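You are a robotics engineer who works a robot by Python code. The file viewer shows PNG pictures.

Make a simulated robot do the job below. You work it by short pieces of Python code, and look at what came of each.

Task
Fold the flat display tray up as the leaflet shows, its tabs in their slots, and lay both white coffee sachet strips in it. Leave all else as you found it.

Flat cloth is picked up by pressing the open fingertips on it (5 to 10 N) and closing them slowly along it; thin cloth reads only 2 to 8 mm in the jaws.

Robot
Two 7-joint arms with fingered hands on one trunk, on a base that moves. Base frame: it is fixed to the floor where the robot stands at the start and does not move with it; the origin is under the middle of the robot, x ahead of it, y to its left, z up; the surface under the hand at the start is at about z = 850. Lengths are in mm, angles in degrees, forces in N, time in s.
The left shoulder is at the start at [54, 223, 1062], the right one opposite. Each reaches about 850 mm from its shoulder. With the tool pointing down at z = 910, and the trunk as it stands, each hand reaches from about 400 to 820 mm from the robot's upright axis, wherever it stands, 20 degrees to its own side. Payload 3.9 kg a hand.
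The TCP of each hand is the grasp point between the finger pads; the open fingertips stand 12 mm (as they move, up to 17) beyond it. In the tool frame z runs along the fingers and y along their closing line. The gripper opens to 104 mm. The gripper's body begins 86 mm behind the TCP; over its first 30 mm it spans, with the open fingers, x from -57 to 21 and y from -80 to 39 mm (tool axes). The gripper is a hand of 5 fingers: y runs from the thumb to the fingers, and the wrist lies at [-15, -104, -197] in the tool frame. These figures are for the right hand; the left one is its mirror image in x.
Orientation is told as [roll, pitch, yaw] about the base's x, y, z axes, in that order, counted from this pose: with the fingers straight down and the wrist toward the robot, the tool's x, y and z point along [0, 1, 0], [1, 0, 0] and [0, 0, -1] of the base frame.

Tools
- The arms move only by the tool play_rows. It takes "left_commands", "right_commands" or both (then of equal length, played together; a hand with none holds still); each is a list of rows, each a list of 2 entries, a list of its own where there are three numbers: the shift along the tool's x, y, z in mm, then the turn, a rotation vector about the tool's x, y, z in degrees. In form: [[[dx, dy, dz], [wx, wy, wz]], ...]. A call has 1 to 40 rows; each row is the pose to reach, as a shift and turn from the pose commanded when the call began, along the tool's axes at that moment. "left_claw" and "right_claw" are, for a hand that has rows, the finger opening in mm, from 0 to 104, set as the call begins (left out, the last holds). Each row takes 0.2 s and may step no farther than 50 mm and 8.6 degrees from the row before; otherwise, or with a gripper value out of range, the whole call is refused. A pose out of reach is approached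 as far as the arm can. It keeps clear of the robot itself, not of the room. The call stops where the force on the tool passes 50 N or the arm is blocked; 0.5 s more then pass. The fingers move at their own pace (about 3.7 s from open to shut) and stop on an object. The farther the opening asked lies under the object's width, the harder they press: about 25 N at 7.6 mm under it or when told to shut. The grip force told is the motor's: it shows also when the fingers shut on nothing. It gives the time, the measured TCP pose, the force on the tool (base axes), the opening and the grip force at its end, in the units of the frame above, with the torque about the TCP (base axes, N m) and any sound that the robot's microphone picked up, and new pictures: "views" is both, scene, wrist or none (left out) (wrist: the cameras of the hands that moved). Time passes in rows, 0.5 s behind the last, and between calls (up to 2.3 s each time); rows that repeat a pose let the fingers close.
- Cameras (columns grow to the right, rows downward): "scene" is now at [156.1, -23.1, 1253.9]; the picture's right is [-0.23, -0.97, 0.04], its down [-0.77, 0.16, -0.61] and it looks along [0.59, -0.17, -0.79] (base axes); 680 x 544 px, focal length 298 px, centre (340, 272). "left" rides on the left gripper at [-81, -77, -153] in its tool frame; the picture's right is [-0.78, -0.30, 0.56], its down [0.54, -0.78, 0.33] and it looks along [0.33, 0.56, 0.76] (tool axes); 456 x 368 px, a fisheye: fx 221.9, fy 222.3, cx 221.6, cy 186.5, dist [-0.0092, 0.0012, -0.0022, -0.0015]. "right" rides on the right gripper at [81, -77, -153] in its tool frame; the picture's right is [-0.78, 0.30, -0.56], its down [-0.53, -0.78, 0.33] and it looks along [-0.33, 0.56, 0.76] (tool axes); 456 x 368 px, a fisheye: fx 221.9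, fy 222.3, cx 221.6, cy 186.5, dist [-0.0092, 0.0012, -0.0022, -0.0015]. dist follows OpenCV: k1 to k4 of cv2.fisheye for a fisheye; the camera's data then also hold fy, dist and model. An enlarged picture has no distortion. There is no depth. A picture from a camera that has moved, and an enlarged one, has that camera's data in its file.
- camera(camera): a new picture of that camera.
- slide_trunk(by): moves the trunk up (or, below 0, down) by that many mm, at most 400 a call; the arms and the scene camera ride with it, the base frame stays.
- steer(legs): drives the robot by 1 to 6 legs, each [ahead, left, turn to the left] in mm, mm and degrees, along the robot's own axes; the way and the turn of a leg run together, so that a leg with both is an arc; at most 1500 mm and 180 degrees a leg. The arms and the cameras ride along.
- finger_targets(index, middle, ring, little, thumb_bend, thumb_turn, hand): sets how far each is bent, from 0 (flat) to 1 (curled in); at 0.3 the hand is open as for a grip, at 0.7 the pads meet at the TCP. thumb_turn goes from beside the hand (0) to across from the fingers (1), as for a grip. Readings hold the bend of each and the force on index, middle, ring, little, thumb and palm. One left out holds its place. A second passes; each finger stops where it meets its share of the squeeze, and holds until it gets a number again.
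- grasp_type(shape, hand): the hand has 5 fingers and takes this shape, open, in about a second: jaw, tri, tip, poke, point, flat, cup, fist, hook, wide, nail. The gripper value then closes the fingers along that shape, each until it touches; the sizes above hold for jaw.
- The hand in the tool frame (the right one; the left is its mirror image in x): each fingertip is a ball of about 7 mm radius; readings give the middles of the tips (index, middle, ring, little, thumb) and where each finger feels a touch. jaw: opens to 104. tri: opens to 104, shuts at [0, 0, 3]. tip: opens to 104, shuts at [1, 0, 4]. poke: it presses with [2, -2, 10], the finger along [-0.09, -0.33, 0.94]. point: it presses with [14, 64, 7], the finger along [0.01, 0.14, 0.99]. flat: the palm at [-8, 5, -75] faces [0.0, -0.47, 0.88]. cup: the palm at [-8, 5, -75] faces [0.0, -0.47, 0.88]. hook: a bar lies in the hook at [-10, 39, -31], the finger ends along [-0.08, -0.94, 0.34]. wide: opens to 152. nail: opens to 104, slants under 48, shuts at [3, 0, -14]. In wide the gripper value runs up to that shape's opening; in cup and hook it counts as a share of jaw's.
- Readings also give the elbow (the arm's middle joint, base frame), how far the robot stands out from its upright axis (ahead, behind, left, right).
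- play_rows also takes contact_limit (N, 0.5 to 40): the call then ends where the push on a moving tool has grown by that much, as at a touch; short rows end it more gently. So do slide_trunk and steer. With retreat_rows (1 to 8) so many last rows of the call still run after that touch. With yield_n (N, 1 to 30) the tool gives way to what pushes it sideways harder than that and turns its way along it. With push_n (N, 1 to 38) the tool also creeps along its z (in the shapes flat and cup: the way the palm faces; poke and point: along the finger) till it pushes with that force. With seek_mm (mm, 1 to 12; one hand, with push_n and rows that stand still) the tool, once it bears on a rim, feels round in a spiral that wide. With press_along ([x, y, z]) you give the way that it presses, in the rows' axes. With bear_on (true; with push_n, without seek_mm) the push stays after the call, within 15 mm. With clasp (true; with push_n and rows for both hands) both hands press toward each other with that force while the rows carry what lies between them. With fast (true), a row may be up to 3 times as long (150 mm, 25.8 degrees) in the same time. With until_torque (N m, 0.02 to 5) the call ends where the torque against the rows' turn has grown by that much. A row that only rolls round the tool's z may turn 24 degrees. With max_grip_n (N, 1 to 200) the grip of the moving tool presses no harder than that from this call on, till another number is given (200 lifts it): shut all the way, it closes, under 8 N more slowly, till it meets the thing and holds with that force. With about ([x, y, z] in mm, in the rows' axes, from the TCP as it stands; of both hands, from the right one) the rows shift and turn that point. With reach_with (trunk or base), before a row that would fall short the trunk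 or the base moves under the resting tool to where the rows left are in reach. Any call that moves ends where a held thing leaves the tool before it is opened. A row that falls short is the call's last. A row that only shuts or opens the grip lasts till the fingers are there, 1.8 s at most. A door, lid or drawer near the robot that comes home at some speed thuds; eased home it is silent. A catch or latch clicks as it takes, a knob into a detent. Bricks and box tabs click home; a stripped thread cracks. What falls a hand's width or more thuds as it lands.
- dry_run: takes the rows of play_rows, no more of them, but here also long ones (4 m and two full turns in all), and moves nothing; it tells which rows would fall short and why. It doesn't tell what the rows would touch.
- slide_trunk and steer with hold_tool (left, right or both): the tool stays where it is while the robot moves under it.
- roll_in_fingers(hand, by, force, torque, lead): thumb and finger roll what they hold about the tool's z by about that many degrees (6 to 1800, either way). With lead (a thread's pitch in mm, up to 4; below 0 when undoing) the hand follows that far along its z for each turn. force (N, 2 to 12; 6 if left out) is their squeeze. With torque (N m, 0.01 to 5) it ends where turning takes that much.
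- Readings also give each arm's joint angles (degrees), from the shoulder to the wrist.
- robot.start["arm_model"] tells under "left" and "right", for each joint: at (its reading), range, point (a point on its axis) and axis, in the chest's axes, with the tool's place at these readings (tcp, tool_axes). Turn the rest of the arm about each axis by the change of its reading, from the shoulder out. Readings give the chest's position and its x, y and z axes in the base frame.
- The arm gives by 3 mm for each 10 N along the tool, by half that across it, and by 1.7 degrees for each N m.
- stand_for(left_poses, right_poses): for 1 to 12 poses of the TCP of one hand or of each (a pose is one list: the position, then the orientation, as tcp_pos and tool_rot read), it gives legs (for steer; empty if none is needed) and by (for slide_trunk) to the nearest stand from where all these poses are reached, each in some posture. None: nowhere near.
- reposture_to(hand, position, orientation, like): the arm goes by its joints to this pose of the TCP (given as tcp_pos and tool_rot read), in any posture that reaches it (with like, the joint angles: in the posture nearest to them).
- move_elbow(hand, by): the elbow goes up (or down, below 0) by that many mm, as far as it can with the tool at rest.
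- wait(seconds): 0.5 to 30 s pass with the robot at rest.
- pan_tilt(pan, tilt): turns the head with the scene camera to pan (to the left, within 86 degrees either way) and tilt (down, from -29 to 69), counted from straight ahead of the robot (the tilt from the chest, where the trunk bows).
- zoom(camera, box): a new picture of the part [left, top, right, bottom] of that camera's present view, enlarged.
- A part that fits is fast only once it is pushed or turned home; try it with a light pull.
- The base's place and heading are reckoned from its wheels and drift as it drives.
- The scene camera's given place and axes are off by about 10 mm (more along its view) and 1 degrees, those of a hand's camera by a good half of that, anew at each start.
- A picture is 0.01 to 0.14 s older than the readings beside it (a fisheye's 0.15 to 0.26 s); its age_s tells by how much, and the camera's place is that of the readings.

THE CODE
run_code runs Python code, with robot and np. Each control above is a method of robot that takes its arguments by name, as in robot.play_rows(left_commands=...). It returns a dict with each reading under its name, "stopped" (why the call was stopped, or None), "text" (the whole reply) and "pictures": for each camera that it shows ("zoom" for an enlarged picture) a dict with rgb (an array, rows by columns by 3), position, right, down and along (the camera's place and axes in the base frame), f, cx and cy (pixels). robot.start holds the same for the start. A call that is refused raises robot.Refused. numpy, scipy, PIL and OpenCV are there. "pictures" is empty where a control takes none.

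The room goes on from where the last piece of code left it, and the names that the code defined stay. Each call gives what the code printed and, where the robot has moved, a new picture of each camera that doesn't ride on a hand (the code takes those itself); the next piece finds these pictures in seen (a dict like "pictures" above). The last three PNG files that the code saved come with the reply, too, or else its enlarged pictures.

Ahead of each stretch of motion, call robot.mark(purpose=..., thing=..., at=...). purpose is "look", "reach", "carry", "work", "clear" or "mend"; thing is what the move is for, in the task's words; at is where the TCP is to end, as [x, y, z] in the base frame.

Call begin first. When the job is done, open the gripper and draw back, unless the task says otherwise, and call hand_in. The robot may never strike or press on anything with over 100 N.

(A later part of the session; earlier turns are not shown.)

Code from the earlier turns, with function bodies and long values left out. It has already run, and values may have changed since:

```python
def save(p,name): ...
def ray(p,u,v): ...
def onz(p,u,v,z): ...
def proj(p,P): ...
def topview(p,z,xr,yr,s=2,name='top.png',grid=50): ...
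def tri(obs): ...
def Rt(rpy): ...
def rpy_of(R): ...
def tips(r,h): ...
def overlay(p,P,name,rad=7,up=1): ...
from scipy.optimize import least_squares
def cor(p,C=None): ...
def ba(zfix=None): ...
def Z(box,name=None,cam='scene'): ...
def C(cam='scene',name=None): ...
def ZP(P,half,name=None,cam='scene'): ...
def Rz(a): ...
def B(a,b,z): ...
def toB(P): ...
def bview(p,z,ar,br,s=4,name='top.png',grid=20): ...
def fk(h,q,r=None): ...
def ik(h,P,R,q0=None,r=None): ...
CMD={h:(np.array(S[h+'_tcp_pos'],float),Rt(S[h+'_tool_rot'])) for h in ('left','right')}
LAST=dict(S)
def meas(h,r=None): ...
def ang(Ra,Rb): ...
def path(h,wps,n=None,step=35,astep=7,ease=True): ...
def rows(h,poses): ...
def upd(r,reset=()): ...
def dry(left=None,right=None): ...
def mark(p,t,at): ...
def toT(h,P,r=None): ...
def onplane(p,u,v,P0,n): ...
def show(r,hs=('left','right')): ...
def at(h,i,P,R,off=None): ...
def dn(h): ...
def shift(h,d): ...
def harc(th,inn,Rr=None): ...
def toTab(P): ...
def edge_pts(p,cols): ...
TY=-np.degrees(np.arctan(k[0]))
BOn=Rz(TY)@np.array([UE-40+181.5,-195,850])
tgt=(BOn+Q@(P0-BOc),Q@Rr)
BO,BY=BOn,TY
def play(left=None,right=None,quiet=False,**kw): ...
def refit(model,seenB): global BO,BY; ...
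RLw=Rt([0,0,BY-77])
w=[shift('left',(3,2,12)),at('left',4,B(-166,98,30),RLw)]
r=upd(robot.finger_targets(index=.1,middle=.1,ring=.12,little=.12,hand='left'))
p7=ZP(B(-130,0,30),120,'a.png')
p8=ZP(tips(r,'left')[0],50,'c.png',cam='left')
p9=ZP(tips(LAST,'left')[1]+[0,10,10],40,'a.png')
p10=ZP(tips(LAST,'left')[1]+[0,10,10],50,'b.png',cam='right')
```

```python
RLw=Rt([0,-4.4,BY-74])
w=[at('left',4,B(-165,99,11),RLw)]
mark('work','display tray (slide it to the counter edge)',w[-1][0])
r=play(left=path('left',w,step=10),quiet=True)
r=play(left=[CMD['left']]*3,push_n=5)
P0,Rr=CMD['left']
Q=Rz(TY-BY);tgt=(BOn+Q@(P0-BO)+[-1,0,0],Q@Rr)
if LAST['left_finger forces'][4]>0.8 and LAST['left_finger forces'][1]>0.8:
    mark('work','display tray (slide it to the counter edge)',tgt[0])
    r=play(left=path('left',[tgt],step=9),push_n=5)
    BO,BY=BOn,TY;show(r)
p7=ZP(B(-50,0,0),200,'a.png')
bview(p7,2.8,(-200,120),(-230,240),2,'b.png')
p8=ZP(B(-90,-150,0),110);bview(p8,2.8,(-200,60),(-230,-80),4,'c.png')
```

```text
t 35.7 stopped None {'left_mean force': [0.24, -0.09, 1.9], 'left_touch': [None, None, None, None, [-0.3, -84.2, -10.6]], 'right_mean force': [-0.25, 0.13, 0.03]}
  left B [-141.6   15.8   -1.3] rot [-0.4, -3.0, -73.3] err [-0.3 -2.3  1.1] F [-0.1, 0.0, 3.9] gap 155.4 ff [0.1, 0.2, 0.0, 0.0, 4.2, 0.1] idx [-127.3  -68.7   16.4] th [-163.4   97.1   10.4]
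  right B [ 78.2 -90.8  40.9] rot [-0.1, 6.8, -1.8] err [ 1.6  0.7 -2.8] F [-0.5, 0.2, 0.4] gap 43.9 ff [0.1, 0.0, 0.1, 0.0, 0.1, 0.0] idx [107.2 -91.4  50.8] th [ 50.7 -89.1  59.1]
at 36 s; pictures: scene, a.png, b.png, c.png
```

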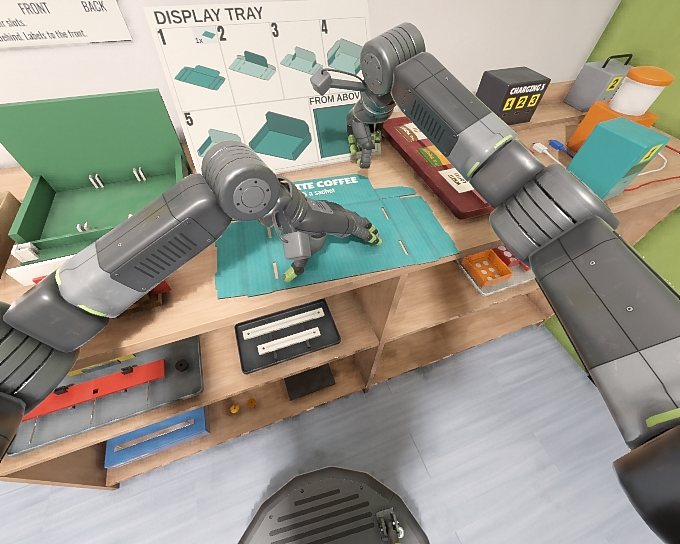

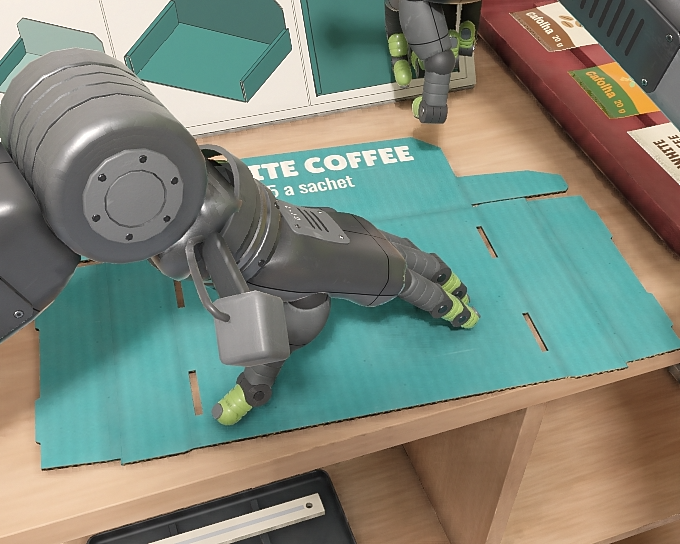

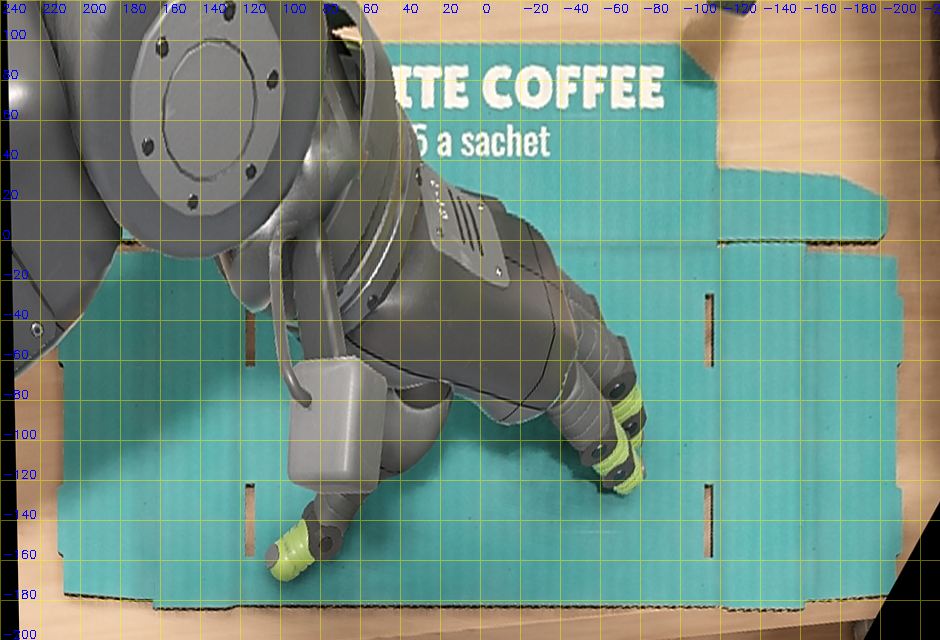

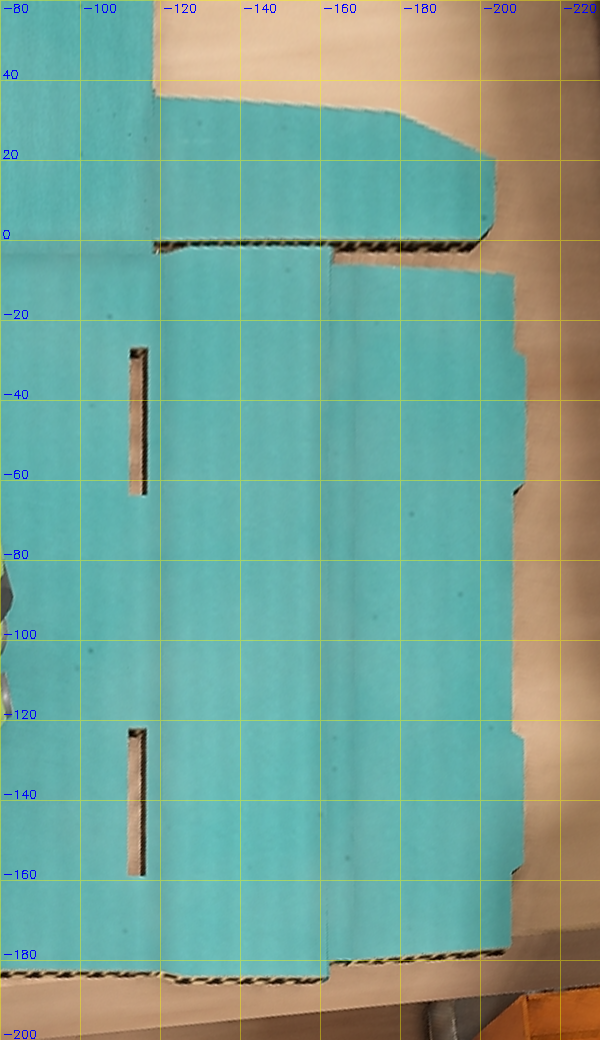

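```python
tp=toB(tips(LAST,'left'));print(tp)
dz=max(tp[1][2]-9.5,0)
pit=-4.4+np.degrees(dz/170)+0.9;print(pit)
RLw=Rt([0,pit,BY-74])
thP=CMD['left'][0]+CMD['left'][1]@np.array(LAST['left_fingertips'][4])
w=at('left',4,thP,RLw)
r=play(left=[w]*2,push_n=6)
P0,Rr=CMD['left']
Q=Rz(TY-BY);tgt=(BOn+Q@(P0-BO)+[-1,0,0],Q@Rr)
if LAST['left_finger forces'][4]>0.8 and sum(LAST['left_finger forces'][:3])>0.8:
    mark('work','display tray (slide it to the counter edge)',tgt[0])
    r=play(left=path('left',[tgt],step=9),push_n=6)
    BO,BY=BOn,TY;show(r)
p7=ZP(B(-50,0,0),200,'a.png')
bview(p7,2.8,(-200,120),(-230,240),2,'b.png')
p8=ZP(B(-90,-150,0),110);bview(p8,2.8,(-200,60),(-230,-80),4,'c.png')
```

```text
[[-127.3  -68.7   16.4]
 [-106.1  -69.4   11.8]
 [ -90.4  -56.1   14.8]
 [ -74.9  -35.6   31.6]
 [-163.4   97.1   10.4]]
-2.715300335284914
t 36.8 stopped None {'left_touch': [None, [11.3, 92.5, -2.0], None, None, [-1.6, -84.2, -9.2]]}
  left B [-143.    16.5   -3.9] rot [-0.4, -2.1, -73.1] err [-1.6 -1.8  1.5] F [0.5, 0.4, 5.6] gap 155.0 ff [0.0, 4.6, 0.1, 0.0, 1.2, 0.1] idx [-128.4  -68.2   12.5] th [-166.4   97.4    8.7]
  right B [ 78.2 -90.5  40.7] rot [-0.1, 6.9, -1.8] err [ 1.6  1.  -3. ] F [-0.4, 0.3, -0.1] gap 43.9 ff [0.1, 0.0, 0.1, 0.0, 0.0, 0.0] idx [107.2 -91.1  50.6] th [ 50.7 -88.8  58.9]
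t 38.8 stopped None {'left_touch': [None, [10.9, 91.8, -2.1], None, None, [1.3, -85.1, -11.0]]}
  left B [-193.5   -4.2   -3.1] rot [-0.3, -2.3, -67.5] err [-0.5 -0.8  1.8] F [2.6, 1.1, 7.1] gap 155.5 ff [0.0, 5.4, 0.0, 0.0, 2.2, 0.0] idx [-170.7  -87.    13.6] th [-223.7   75.3    9.4]
  right B [ 78.3 -90.4  40.9] rot [-0.1, 6.8, -1.8] err [ 1.7  1.1 -2.8] F [-0.5, -0.1, 0.5] gap 43.9 ff [0.0, 0.0, 0.0, 0.0, 0.1, 0.0] idx [107.3 -91.   50.8] th [ 50.8 -88.7  59.1]
t 38.8 stopped None {'left_touch': [None, [10.9, 91.8, -2.1], None, None, [1.3, -85.1, -11.0]]}
  left B [-142.9   17.7   -3.1] rot [-0.3, -2.3, -67.5] err [-0.5 -0.8  1.8] F [2.6, 1.1, 7.1] gap 155.5 ff [0.0, 5.4, 0.0, 0.0, 2.2, 0.0] idx [-128.3  -66.8   13.6] th [-165.3   99.8    9.4]
  right B [119.1 -94.7  40.9] rot [-0.1, 6.8, -1.8] err [ 1.7  1.1 -2.8] F [-0.5, -0.1, 0.5] gap 43.9 ff [0.0, 0.0, 0.0, 0.0, 0.1, 0.0] idx [147.9 -98.   50.8] th [ 91.9 -90.3  59.1]
at 39 s; pictures: scene, a.png, b.png, c.png
```

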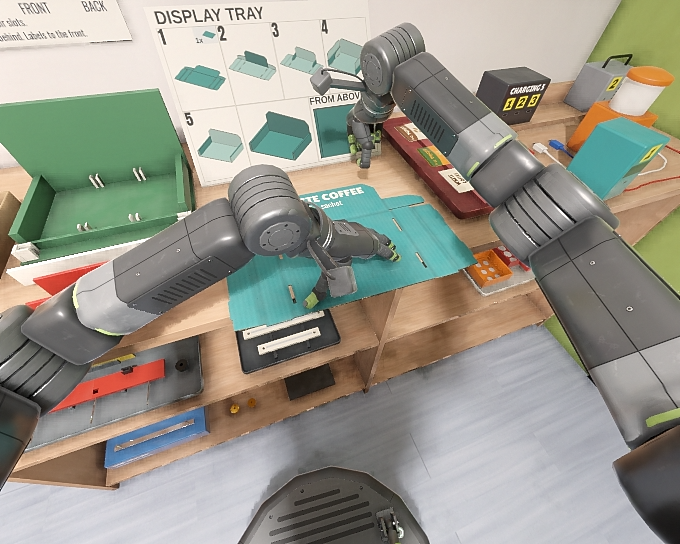

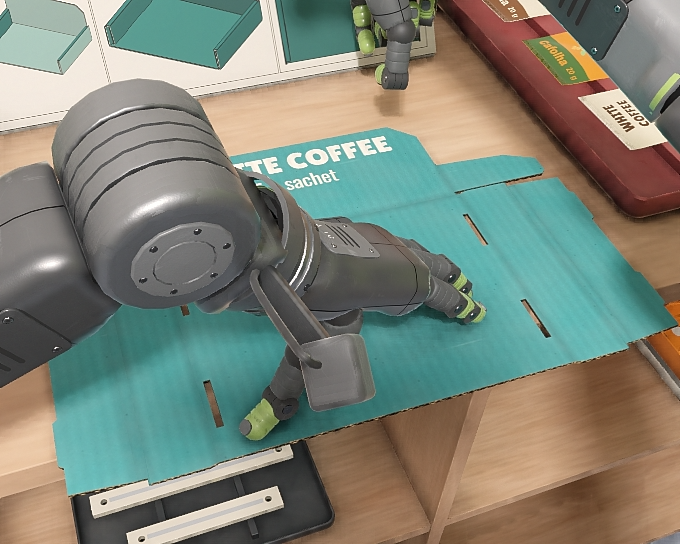

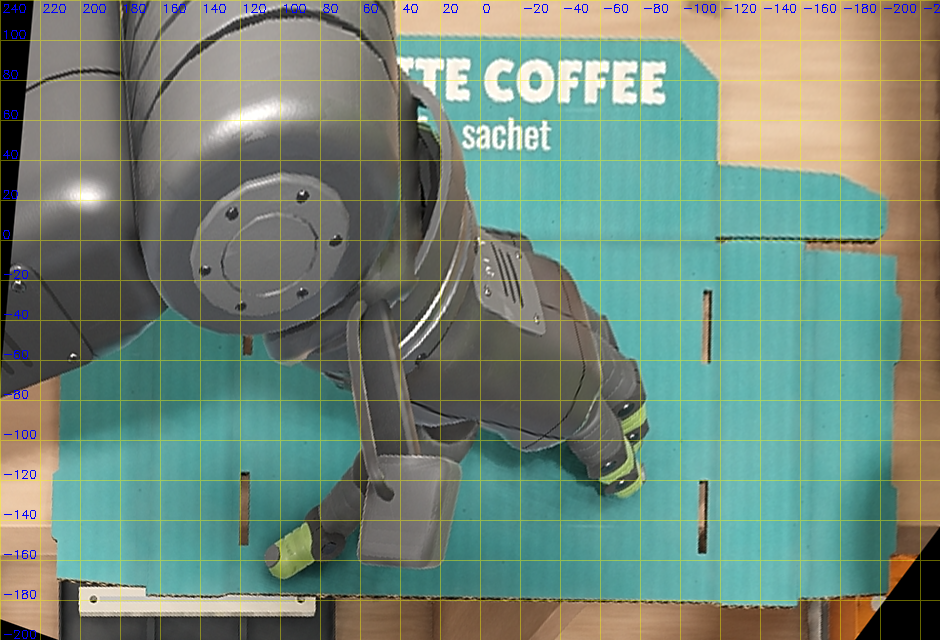

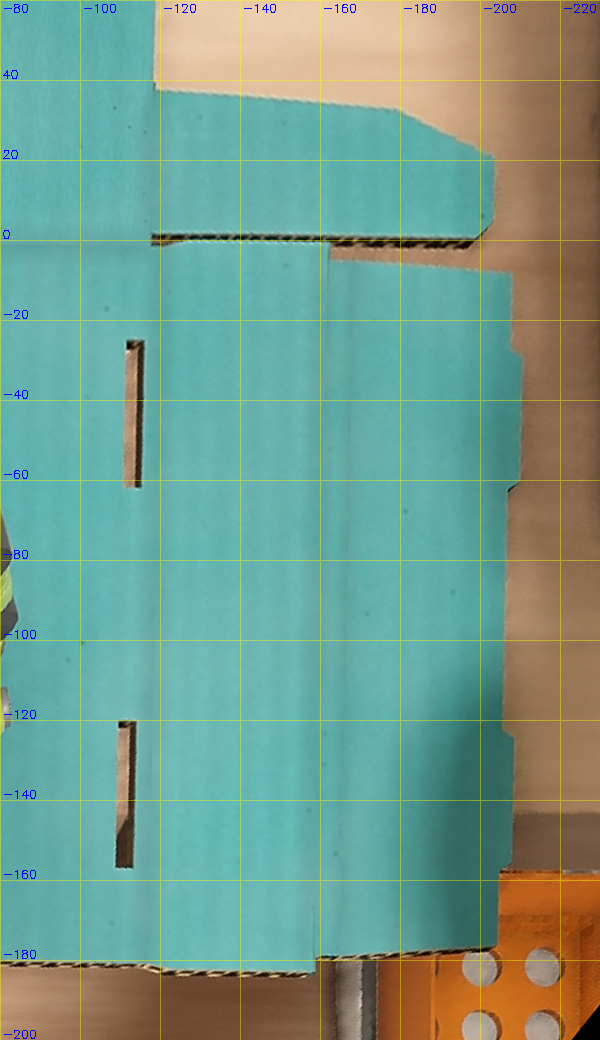

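```python
refit([(-25.5,-116.8),(-157.5,-116.8),(-176,208),(-157.5,117)],[(60-341/4,-80-145/4),(60-868/4,-80-133/4),(120-578/2,240-58/2),(120-545/2,240-240/2)])
mark('reach','display tray header',B(95,-70,5))
r=upd(robot.grasp_type(shape='hook',hand='right'));print(r['right_fingertips'],r['right_bend'],r['right_finger_gap']);print(toB(tips(r,'right')))
p7=ZP(tips(r,'right')[1],70);overlay(p7,tips(r,'right'),'a.png')
p8=ZP(tips(r,'right')[1],60,cam='right');overlay(p8,tips(r,'right'),'b.png',up=2)
```

```text
refit [ 2.7 -0.1 -1.1] 0.4292027045582074
[[8.5, 36.0, -15.2], [-9.8, 40.2, -8.7], [-28.7, 32.2, -14.8], [-48.5, 25.6, -27.6], [49.1, 48.0, -41.5]] [0.56, 0.49, 0.56, 0.62, 0.78, 0.15] 40.0
[[ 156.6  -88.7   51.7]
 [ 157.6 -107.3   44.8]
 [ 147.9 -125.1   51.8]
 [ 140.4 -144.    65.4]
 [ 176.8  -50.4   76.3]]
at 40 s; pictures: scene, a.png, b.png
```

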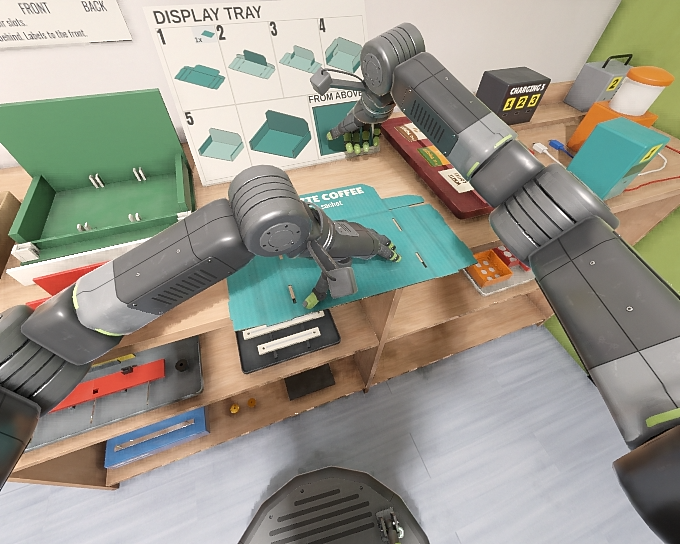

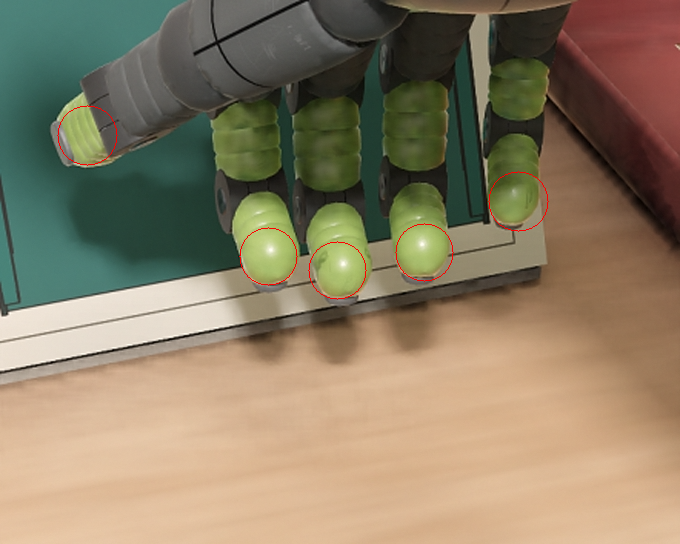

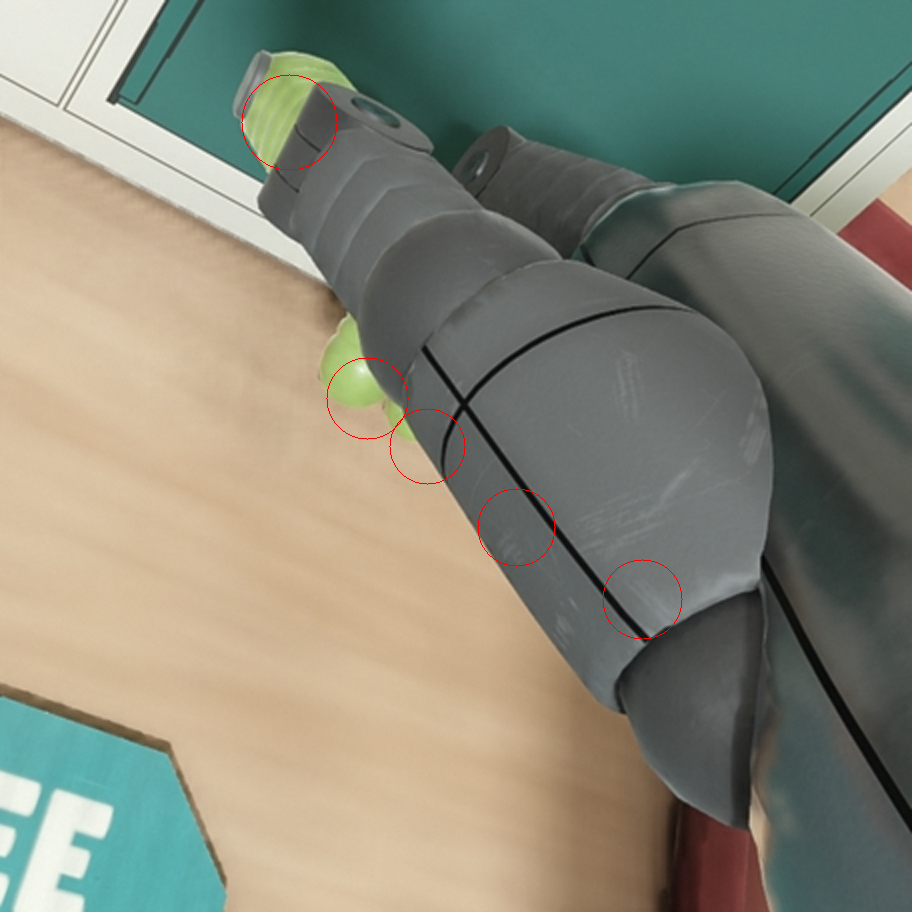

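```python
LH=(CMD['left'][0].copy(),CMD['left'][1].copy())
thP=CMD['left'][0]+CMD['left'][1]@np.array(LAST['left_fingertips'][4]);print(toB(thP))
Rl=Rt([0,-7.0,rpy_of(LH[1])[2]])
wl=at('left',4,np.r_[thP[:2]+[1,0.5],855.2],Rl)
RHk=Rt([0,0,BY])
wr=at('right',1,B(122,-96,10.5),RHk)
mark('reach','display tray header',wr[0])
r=play(left=path('left',[wl],n=5),right=path('right',[wr],n=5))
print(toB(tips(r,'right')),toB(tips(r,'left')))
p7=ZP(B(60,-110,15),75);overlay(p7,tips(r,'right'),'a.png')
p8=ZP(B(80,-90,15),60,cam='right');overlay(p8,tips(r,'right'),'b.png')
```

```text
[-170.    97.1    7. ]
t 41.9 stopped stopped in row 5 (left hand): the held thing left the tool; the commanded pose is now the measured one {'left_touch': [None, None, None, None, [0.7, -85.2, -10.0]]}
  left B [-145.7   15.1   -2.3] rot [-0.4, -5.7, -67.5] err [0. 0. 0.] F [-0.7, 0.5, 1.9] gap 155.4 ff [0.0, 0.0, 0.0, 0.0, 1.8, 0.0] idx [-129.8  -68.1   19.4] th [-170.    97.2    5.7]
  right B [ 82.4 -84.2  -0.9] rot [0.0, 0.2, 5.6] err [0. 0. 0.] F [-0.4, -0.3, -0.2] gap 40.0 ff [0.0, 0.0, 0.0, 0.0, 0.1, 0.0] idx [115.2 -75.9  15.6] th [130.6 -35.2  40.4]
[[ 115.2  -75.9   15.6]
 [ 118.9  -95.2    8.8]
 [ 112.7 -113.    15.2]
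 [ 103.9 -131.    28.6]
 [ 130.6  -35.2   40.4]] [[-129.8  -68.1   19.4]
 [-107.8  -69.1   14.6]
 [ -93.1  -54.7   17.7]
 [ -78.4  -33.2   33.7]
 [-170.    97.2    5.7]]
at 42 s; pictures: scene, a.png, b.png
```

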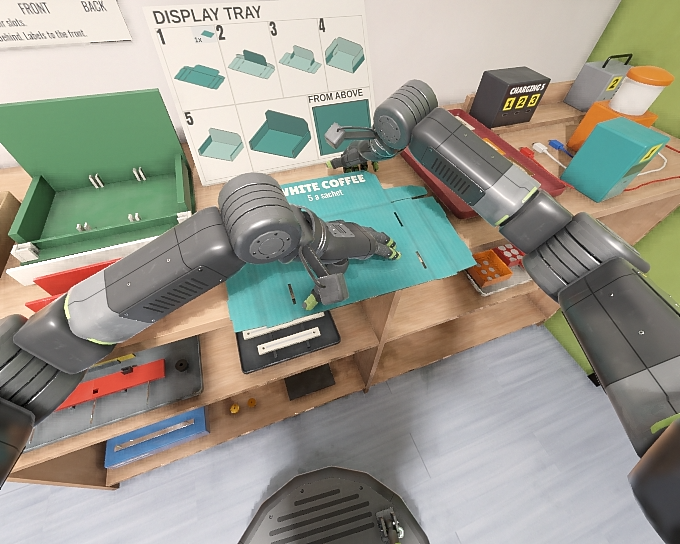

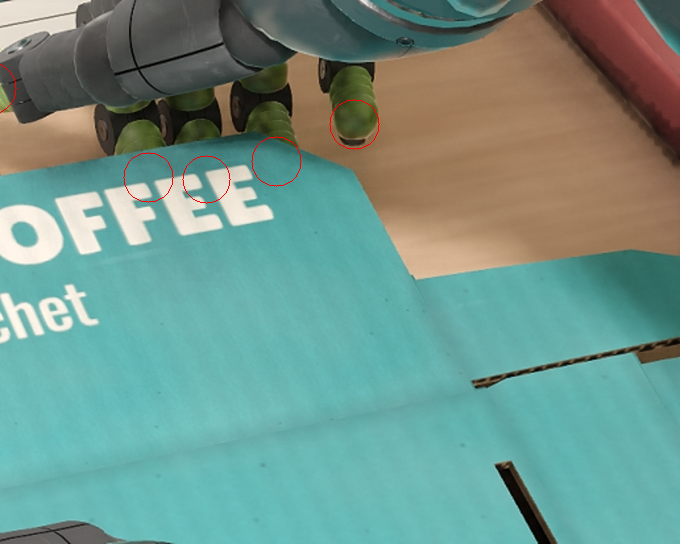

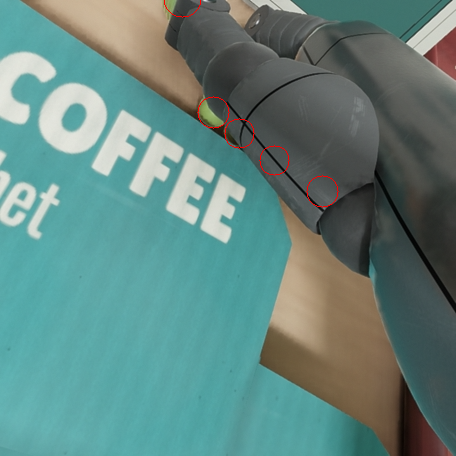

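```python
def tiltpt(a,b,t,a0=-142):
    t=np.radians(t);return B(a0+(a-a0)*np.cos(t)-2.8*np.sin(t),b,(a-a0)*np.sin(t)+2.8*np.cos(t))
for p,uv,ab in [(p7,(355,171),(78.5,-118)),(p7,(256,132),(98.5,-98)),(p8,(291,241),(78.5,-118)),(p7,(415,280),(37,-118.5)),(p7,(511,461),(-25.5,-116.8))]:
    s=least_squares(lambda t:proj(p,tiltpt(*ab,t[0]))[0]-uv,[3.]);print(s.x,s.fun,toB(tiltpt(*ab,s.x[0])))
print(toB(tri([(p7,(355,171)),(p8,(291,241))])[0]))
```

```text
[8.2] [-1.2 -0.3] [  75.8 -118.    34.3]
[8.2] [0.2 0. ] [ 95.6 -98.   37.2]
[6.9] [ 0.1 -2.6] [  76.6 -118.    29.3]
[8.1] [2.1 0.6] [  34.8 -118.5   28.1]
[8.] [0.5 0.2] [ -27.  -116.8   19.1]
[  74.3 -116.5   33.7]
at 42 s; pictures: none, as the robot has not moved
```

```python
wr=at('right',1,B(92,-96,10.5),RHk)
mark('reach','display tray header',wr[0])
l1=shift('left',(0,0,0.8))
Rl=Rt([0,-1.6,rpy_of(LH[1])[2]])
mid=np.array(LAST['left_fingertips'][1])
l2=at('left',1,B(-105,-67,11),Rl)
pr=path('right',[wr],n=4);pr+= [pr[-1]]*2
pl=[l1]*4+[((l1[0]+l2[0])/2,Rt([0,-3.7,rpy_of(LH[1])[2]])),l2]
r=play(left=pl,right=pr)
mark('work','display tray (hold the floor down)',l2[0])
r=play(left=[CMD['left']]*3,push_n=8,bear_on=True)
print(toB(tips(r,'right')),toB(tips(r,'left')))
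p7=ZP(B(60,-110,15),75);overlay(p7,tips(r,'right'),'a.png')
p8=ZP(B(80,-90,15),60,cam='right');overlay(p8,tips(r,'right'),'b.png')
```

```text
t 43.6 stopped None {}
  left B [-144.9   17.9    1.9] rot [0.2, -1.3, -67.1] err [-1.1 -0.1  1.3] F [0.4, 0.7, 0.7] gap 154.8 ff [0.1, 0.1, 0.1, 0.1, 0.0, 0.0] idx [-128.   -66.6   17. ] th [-171.2   97.9   16.2]
  right B [ 55.4 -84.9   1.8] rot [-0.1, -0.1, 5.5] err [-0.1  0.2  1.1] F [-0.7, -0.7, -0.7] gap 40.0 ff [0.0, 0.1, 0.1, 0.0, 0.1, 0.0] idx [ 88.1 -76.6  18.4] th [103.5 -36.   43.3]
t 44.8 stopped None {'left_mean force': [-0.25, 0.81, 4.27], 'left_still pressing with': 8, 'left_touch': [None, [11.2, 92.6, -2.9], None, None, [-1.3, -83.2, -10.5]], 'right_mean force': [0.18, 0.17, 0.13]}
  left B [-143.    16.9   -3.3] rot [0.1, -2.2, -67.1] err [ 0.7 -0.8  2. ] F [-0.4, 1.7, 7.7] gap 155.0 ff [0.0, 5.8, 0.1, 0.0, 2.5, 0.0] idx [-126.3  -67.3   13.2] th [-169.4   97.1    9.7]
  right B [ 55.1 -84.8   1.6] rot [-0.1, -0.1, 5.5] err [-0.4  0.3  0.9] F [-0.4, 0.1, 0.0] gap 40.0 ff [0.0, 0.0, 0.0, 0.1, 0.0, 0.1] idx [ 87.8 -76.5  18.2] th [103.2 -35.8  43.1]
[[  87.8  -76.5   18.2]
 [  91.5  -95.8   11.5]
 [  85.2 -113.6   17.9]
 [  76.3 -131.5   31.3]
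 [ 103.2  -35.8   43.1]] [[-126.3  -67.3   13.2]
 [-105.2  -68.5    7.7]
 [ -89.7  -53.6   12. ]
 [ -75.   -32.9   29.1]
 [-169.4   97.1    9.7]]
at 45 s; pictures: scene, a.png, b.png
```

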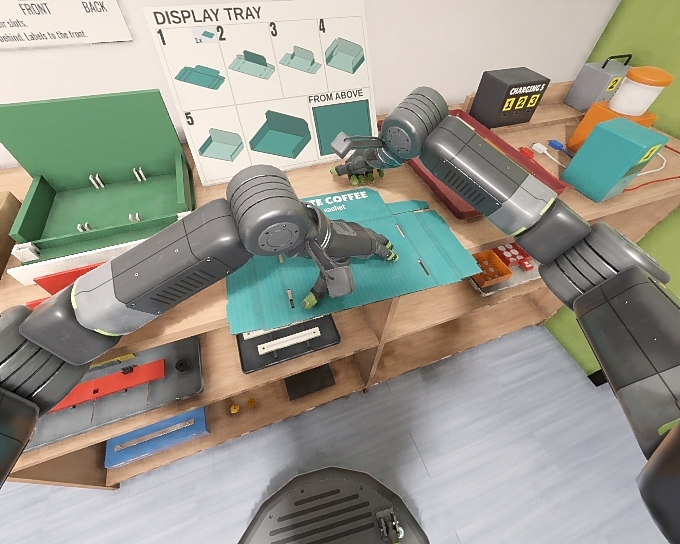

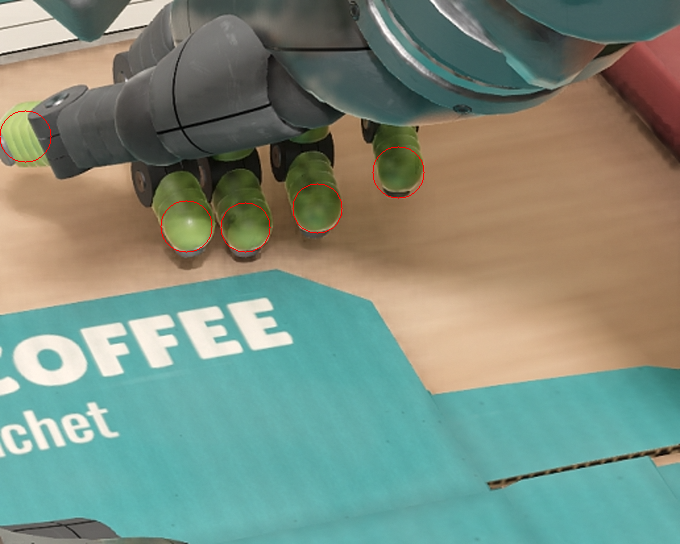

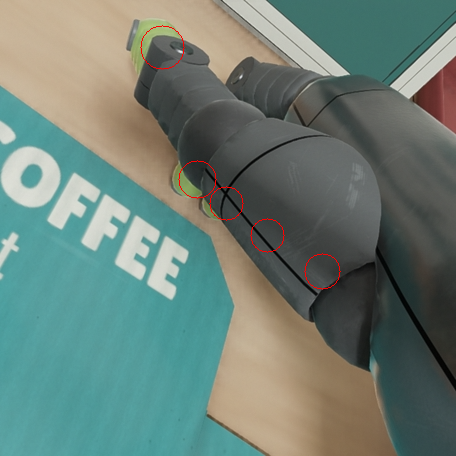

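```python
P,er=tri([(p7,(62,97)),(p8,(181,50))]);print('thumb IP disc',toB(P),toT('right',P),er)
P,er=tri([(p7,(150,125)),(p8,(215,135))]);print('thumb MCP',toB(P),toT('right',P),er)
p9=ZP(B(-50,0,0),200,'a.png')
bview(p9,2.8,(-220,120),(-230,240),2,'b.png')
p10=ZP(B(-90,-150,0),120);bview(p10,2.8,(-220,60),(-230,-80),4,'c.png')
```

```text
thumb IP disc [ 67.9 -31.2  76.6] [ 53.5  12.7 -75.1] [1.4298962690740926, 1.429896269074091]
thumb MCP [ 67.4 -54.1  63.9] [ 30.6  12.3 -62.3] [1.6736308483198064, 1.673630848319775]
at 45 s; pictures: a.png, b.png, c.png
```

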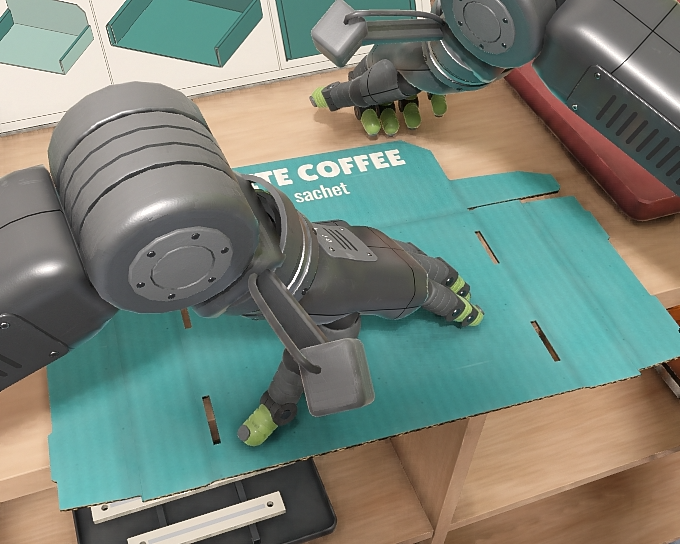

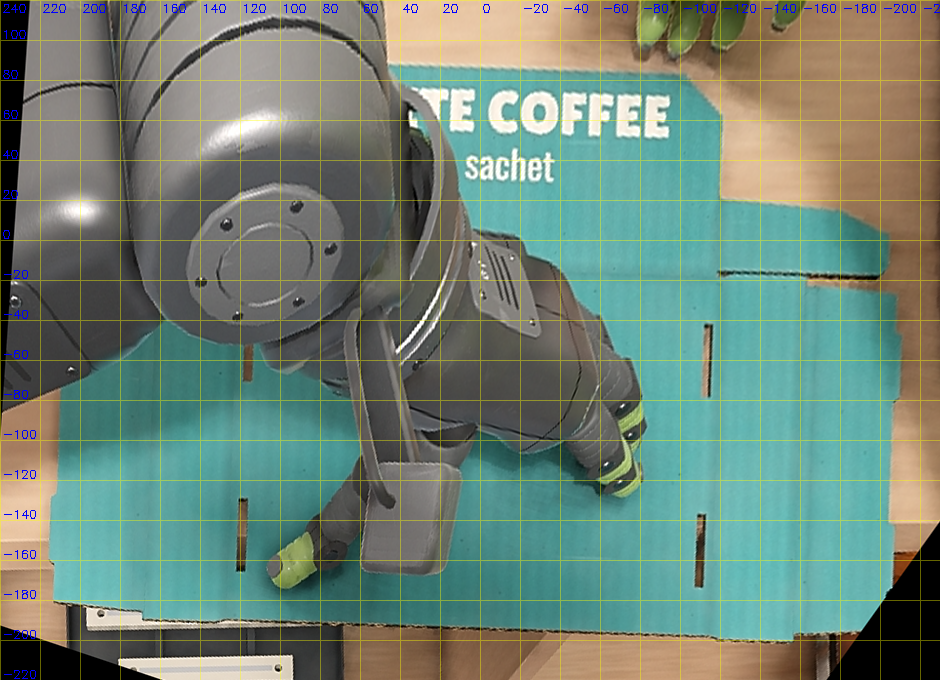

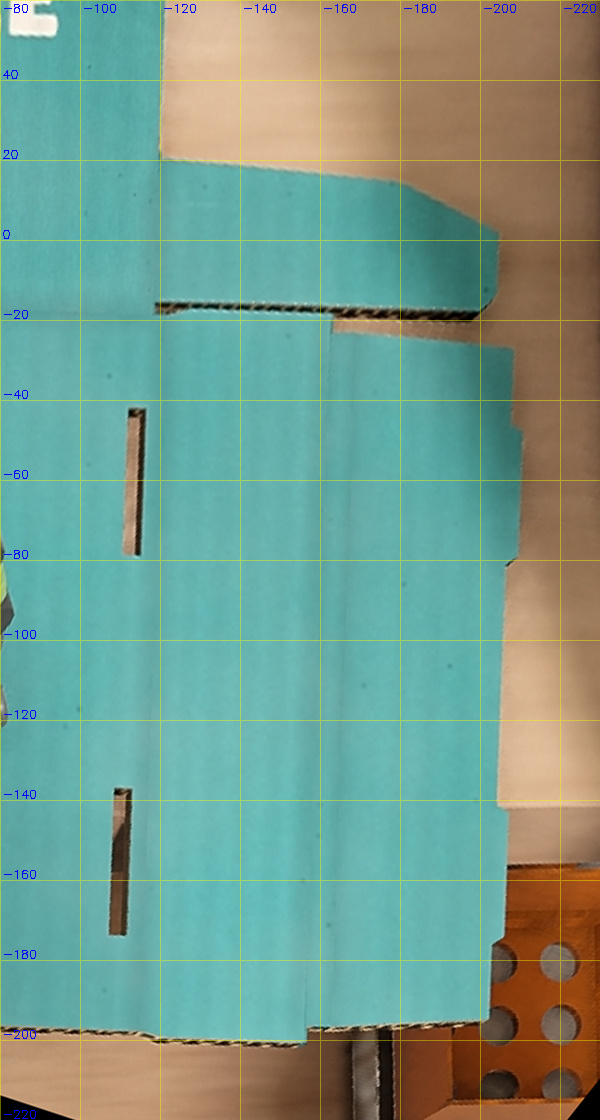

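```python
LT=(B(-145.7,15.1,-2.3),Rt([-0.4,-5.7,-67.5]))
refit([(-25.5,-116.8),(-157.5,-116.8),(-176,208),(-157.5,117)],[(60-408/4,-80-146/4),(60-936/4,-80-127/4),(120-601/2,240-54/2),(120-571/2,240-236/2)])
wr=at('right',1,B(116,-95,10),Rt([0,0,BY]));RHk=wr[1]
mark('mend','display tray header',wr[0])
r=upd(robot.finger_targets(thumb_bend=0.1,thumb_turn=0,hand='right'));print(r['right_fingertips'])
CMD['left']=meas('left')
pl=[CMD['left']]*2+path('left',[LT],n=3,ease=False)
pr=path('right',[wr],n=2);pr+=[pr[-1]]*3
r=play(left=pl,right=pr)
print(toB(tips(r,'right')),toB(tips(r,'left')))
p7=ZP(B(60,-90,15),80);overlay(p7,tips(r,'right'),'a.png')
p8=ZP(B(80,-90,15),60,cam='right');overlay(p8,tips(r,'right'),'b.png')
for t in (2,4,6,8,10): print(t,proj(p7,tiltpt(78.5,-118,t,-125)),toB(tiltpt(98.5,-98,t,-125)))
```

```text
refit [-12.3  -0.8  -2.1] 0.41861627413743463
[[8.4, 32.7, -16.6], [-10.9, 36.5, -9.8], [-28.7, 30.3, -16.2], [-46.7, 21.5, -29.6], [108.1, -22.2, -77.0]]
t 47.7 stopped None {'left_touch': [None, [11.5, 92.6, -3.3], None, None, [0.3, -85.3, -11.3]]}
  left B [-132.5   12.1   -4.5] rot [-0.1, -5.0, -67.6] err [ 1.4  1.1 -2.2] F [0.2, -0.5, 6.0] gap 155.5 ff [0.1, 1.4, 0.4, 0.1, 4.1, 0.0] idx [-113.6  -70.8   16.2] th [-160.    92.6    4.3]
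  right B [ 79.9 -83.8   0.7] rot [0.1, -0.1, 3.8] err [0.3 0.4 0.5] F [-0.1, 0.0, -0.4] gap 127.8 ff [0.0, 0.0, 0.1, 0.0, 0.0, 0.0] idx [112.5 -75.3  17.4] th [38.4 24.3 87.3]
[[ 112.5  -75.3   17.4]
 [ 116.4  -94.6   10.5]
 [ 110.2 -112.4   16.9]
 [ 101.4 -130.5   30.3]
 [  38.4   24.3   87.3]] [[-113.6  -70.8   16.2]
 [ -92.5  -70.8   11.7]
 [ -77.4  -56.1   14.7]
 [ -63.5  -34.3   31. ]
 [-160.    92.6    4.3]]
2 [[405.1 237.4]] [ 98.3 -98.   10.6]
4 [[409.  217.7]] [ 97.8 -98.   18.4]
6 [[413.2 198.3]] [ 97.  -98.   26.1]
8 [[417.8 179. ]] [ 95.9 -98.   33.9]
10 [[422.7 159.9]] [ 94.6 -98.   41.6]
at 48 s; pictures: scene, a.png, b.png
```

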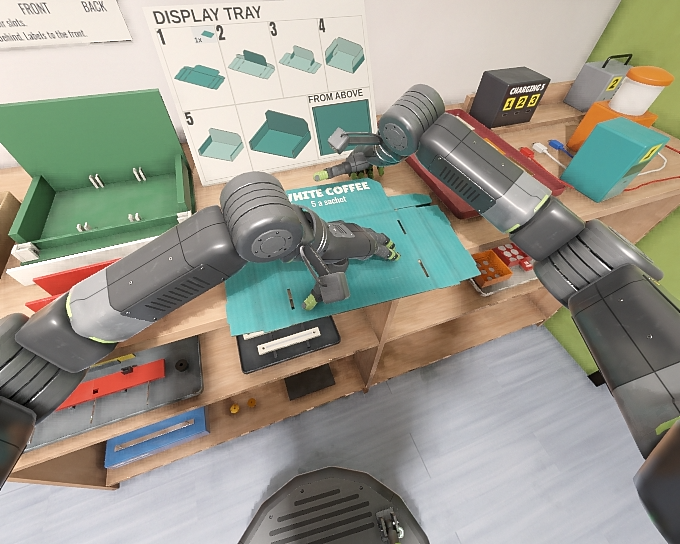

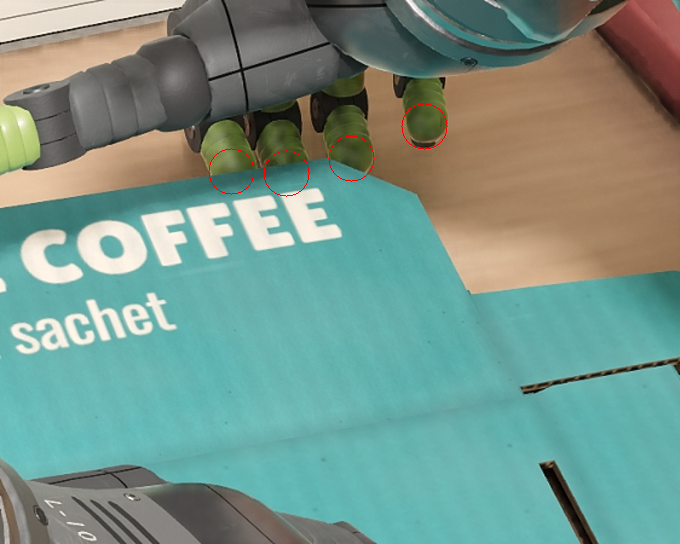

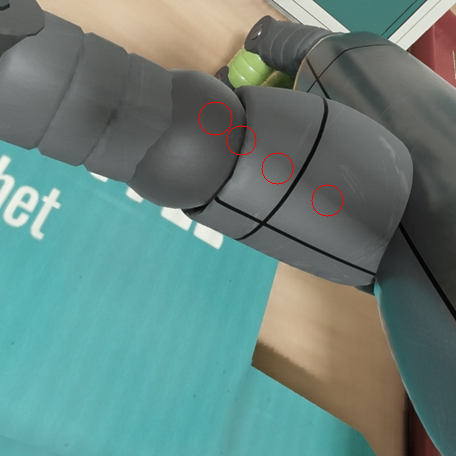

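```python
w=[at('right',1,B(104,-95,9.5),RHk),at('right',1,B(94,-95,10),RHk),at('right',1,B(89.5,-95,16),RHk)]
mark('reach','display tray header',w[-1][0])
r=play(right=path('right',w,step=9))
print(toB(tips(r,'right')))
p7=ZP(B(60,-90,15),80);overlay(p7,tips(r,'right'),'a.png')
```

```text
t 49.2 stopped None {'left_touch': [None, [11.1, 91.7, -3.3], [30.9, 83.6, -5.9], None, [1.4, -85.7, -10.3]], 'right_touch': [[8.6, 40.9, -26.1], None, None, None, None]}
  left B [-132.7   11.8   -4.3] rot [-0.1, -5.2, -67.8] err [ 1.2  0.8 -2. ] F [0.4, 0.7, 5.6] gap 155.5 ff [0.0, 1.9, 0.8, 0.0, 3.1, 0.0] idx [-114.2  -71.1   16.7] th [-159.9   92.4    4.2]
  right B [ 53.5 -84.    6.9] rot [0.1, -0.1, 3.8] err [0.5 0.1 0.7] F [0.5, -0.6, 0.7] gap 128.5 ff [0.3, 0.1, 0.0, 0.0, 0.1, 0.0] idx [ 86.1 -75.5  23.6] th [10.7 23.4 94.3]
[[  86.1  -75.5   23.6]
 [  90.   -94.8   16.7]
 [  83.8 -112.6   23.1]
 [  75.1 -130.7   36.5]
 [  10.7   23.4   94.3]]
at 49 s; pictures: scene, a.png
```

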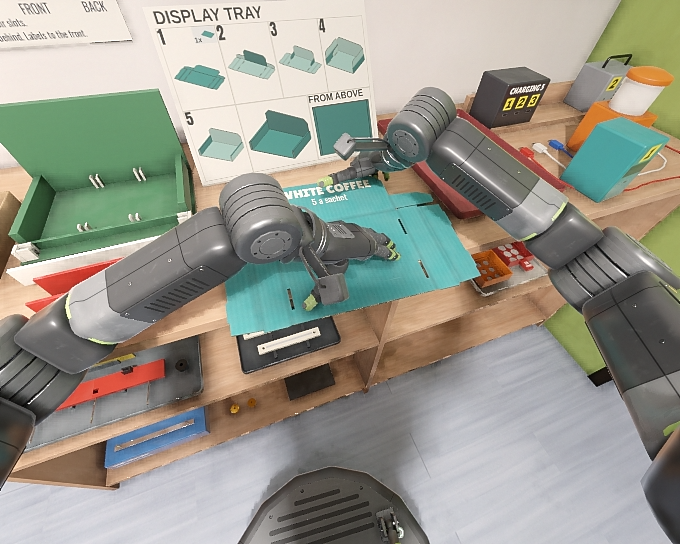

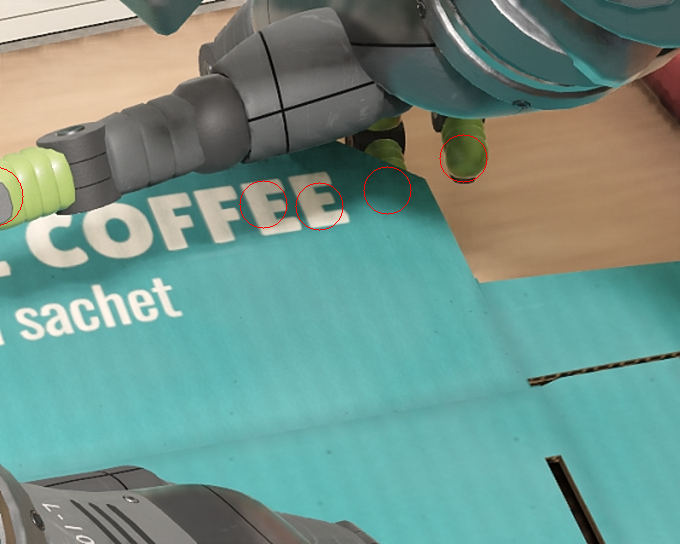

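```python
Rl=Rt([0,-1.3,-67.3])
CMD['left']=meas('left')
mark('work','display tray (hold the floor down)',CMD['left'][0])
r=play(left=path('left',[(CMD['left'][0]+[0,0,-1],Rl)],n=3,ease=False),push_n=8,bear_on=True)
r=upd(robot.finger_targets(thumb_bend=0.7,hand='right'));print(r['right_fingertips'])
def hpose(th,rho,b=-76):
    t=np.radians(th)
    return at('right',0,B(-1.5+rho*np.cos(t)+8.5*np.sin(t),b,1.4+rho*np.sin(t)-8.5*np.cos(t)),RHk)
ps=[hpose(th,rho) for th,rho in [(24,90),(31,89.5),(40,89),(50,88),(60,87),(70,86),(80,86),(88,86),(92,86)]]
mark('work','display tray header',ps[-1][0])
r=play(right=ps)
print(toB(tips(r,'right')))
p7=ZP(B(-30,-40,60),170,'a.png')
p8=C('right','b.png');p9=C('left','c.png')
```

```text
t 50.7 stopped stopped in row 3 (left hand): the held thing left the tool; the commanded pose is now the measured one {'left_touch': [None, [11.4, 90.8, -2.3], None, None, None], 'right_touch': [[9.1, 40.6, -25.5], None, None, None, None]}
  left B [-133.5   10.2   -1.8] rot [0.2, -3.8, -67.6] err [0. 0. 0.] F [0.0, -0.8, 2.6] gap 154.5 ff [0.1, 3.0, 0.0, 0.0, 0.0, 0.0] idx [-114.6  -73.1   17. ] th [-161.    90.5    8.8]
  right B [ 53.  -84.2   5.4] rot [0.1, 0.0, 3.8] err [-0.  -0.1 -0.8] F [0.6, 1.1, 0.3] gap 128.9 ff [0.7, 0.0, 0.1, 0.0, 0.0, 0.0] idx [ 85.7 -75.7  22. ] th [10.3 23.6 93.7]
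[[8.4, 32.7, -16.6], [-10.9, 36.5, -9.8], [-28.7, 30.3, -16.2], [-46.7, 21.5, -29.6], [90.9, 14.7, -59.8]]
t 54.4 stopped None {'left_touch': [None, None, [31.9, 85.2, -8.3], None, None], 'right_touch': [[8.2, 29.1, -18.1], None, [-29.2, 29.6, -16.3], None, None]}
  left B [-136.8    9.5    0.3] rot [0.4, -4.0, -68.4] err [-3.3 -0.9  2.1] F [-4.7, 1.7, 7.4] gap 154.5 ff [0.0, 0.0, 7.1, 0.0, 0.1, 0.0] idx [-119.2  -74.    19.4] th [-163.3   90.2   10.6]
  right B [-26.2 -84.8  71.7] rot [0.2, -0.1, 3.8] err [ 2.5 -0.3  0.7] F [4.0, -2.0, -0.1] gap 80.9 ff [1.4, 0.0, 3.0, 0.0, 0.1, 0.0] idx [  8.7 -77.1  86.9] th [ -9.5   6.1 132.1]
[[   8.7  -77.1   86.9]
 [  10.3  -95.7   81.5]
 [   7.4 -113.5   86. ]
 [  -4.7 -131.6  101.2]
 [  -9.5    6.1  132.1]]
at 54 s; pictures: scene, a.png, b.png, c.png
```

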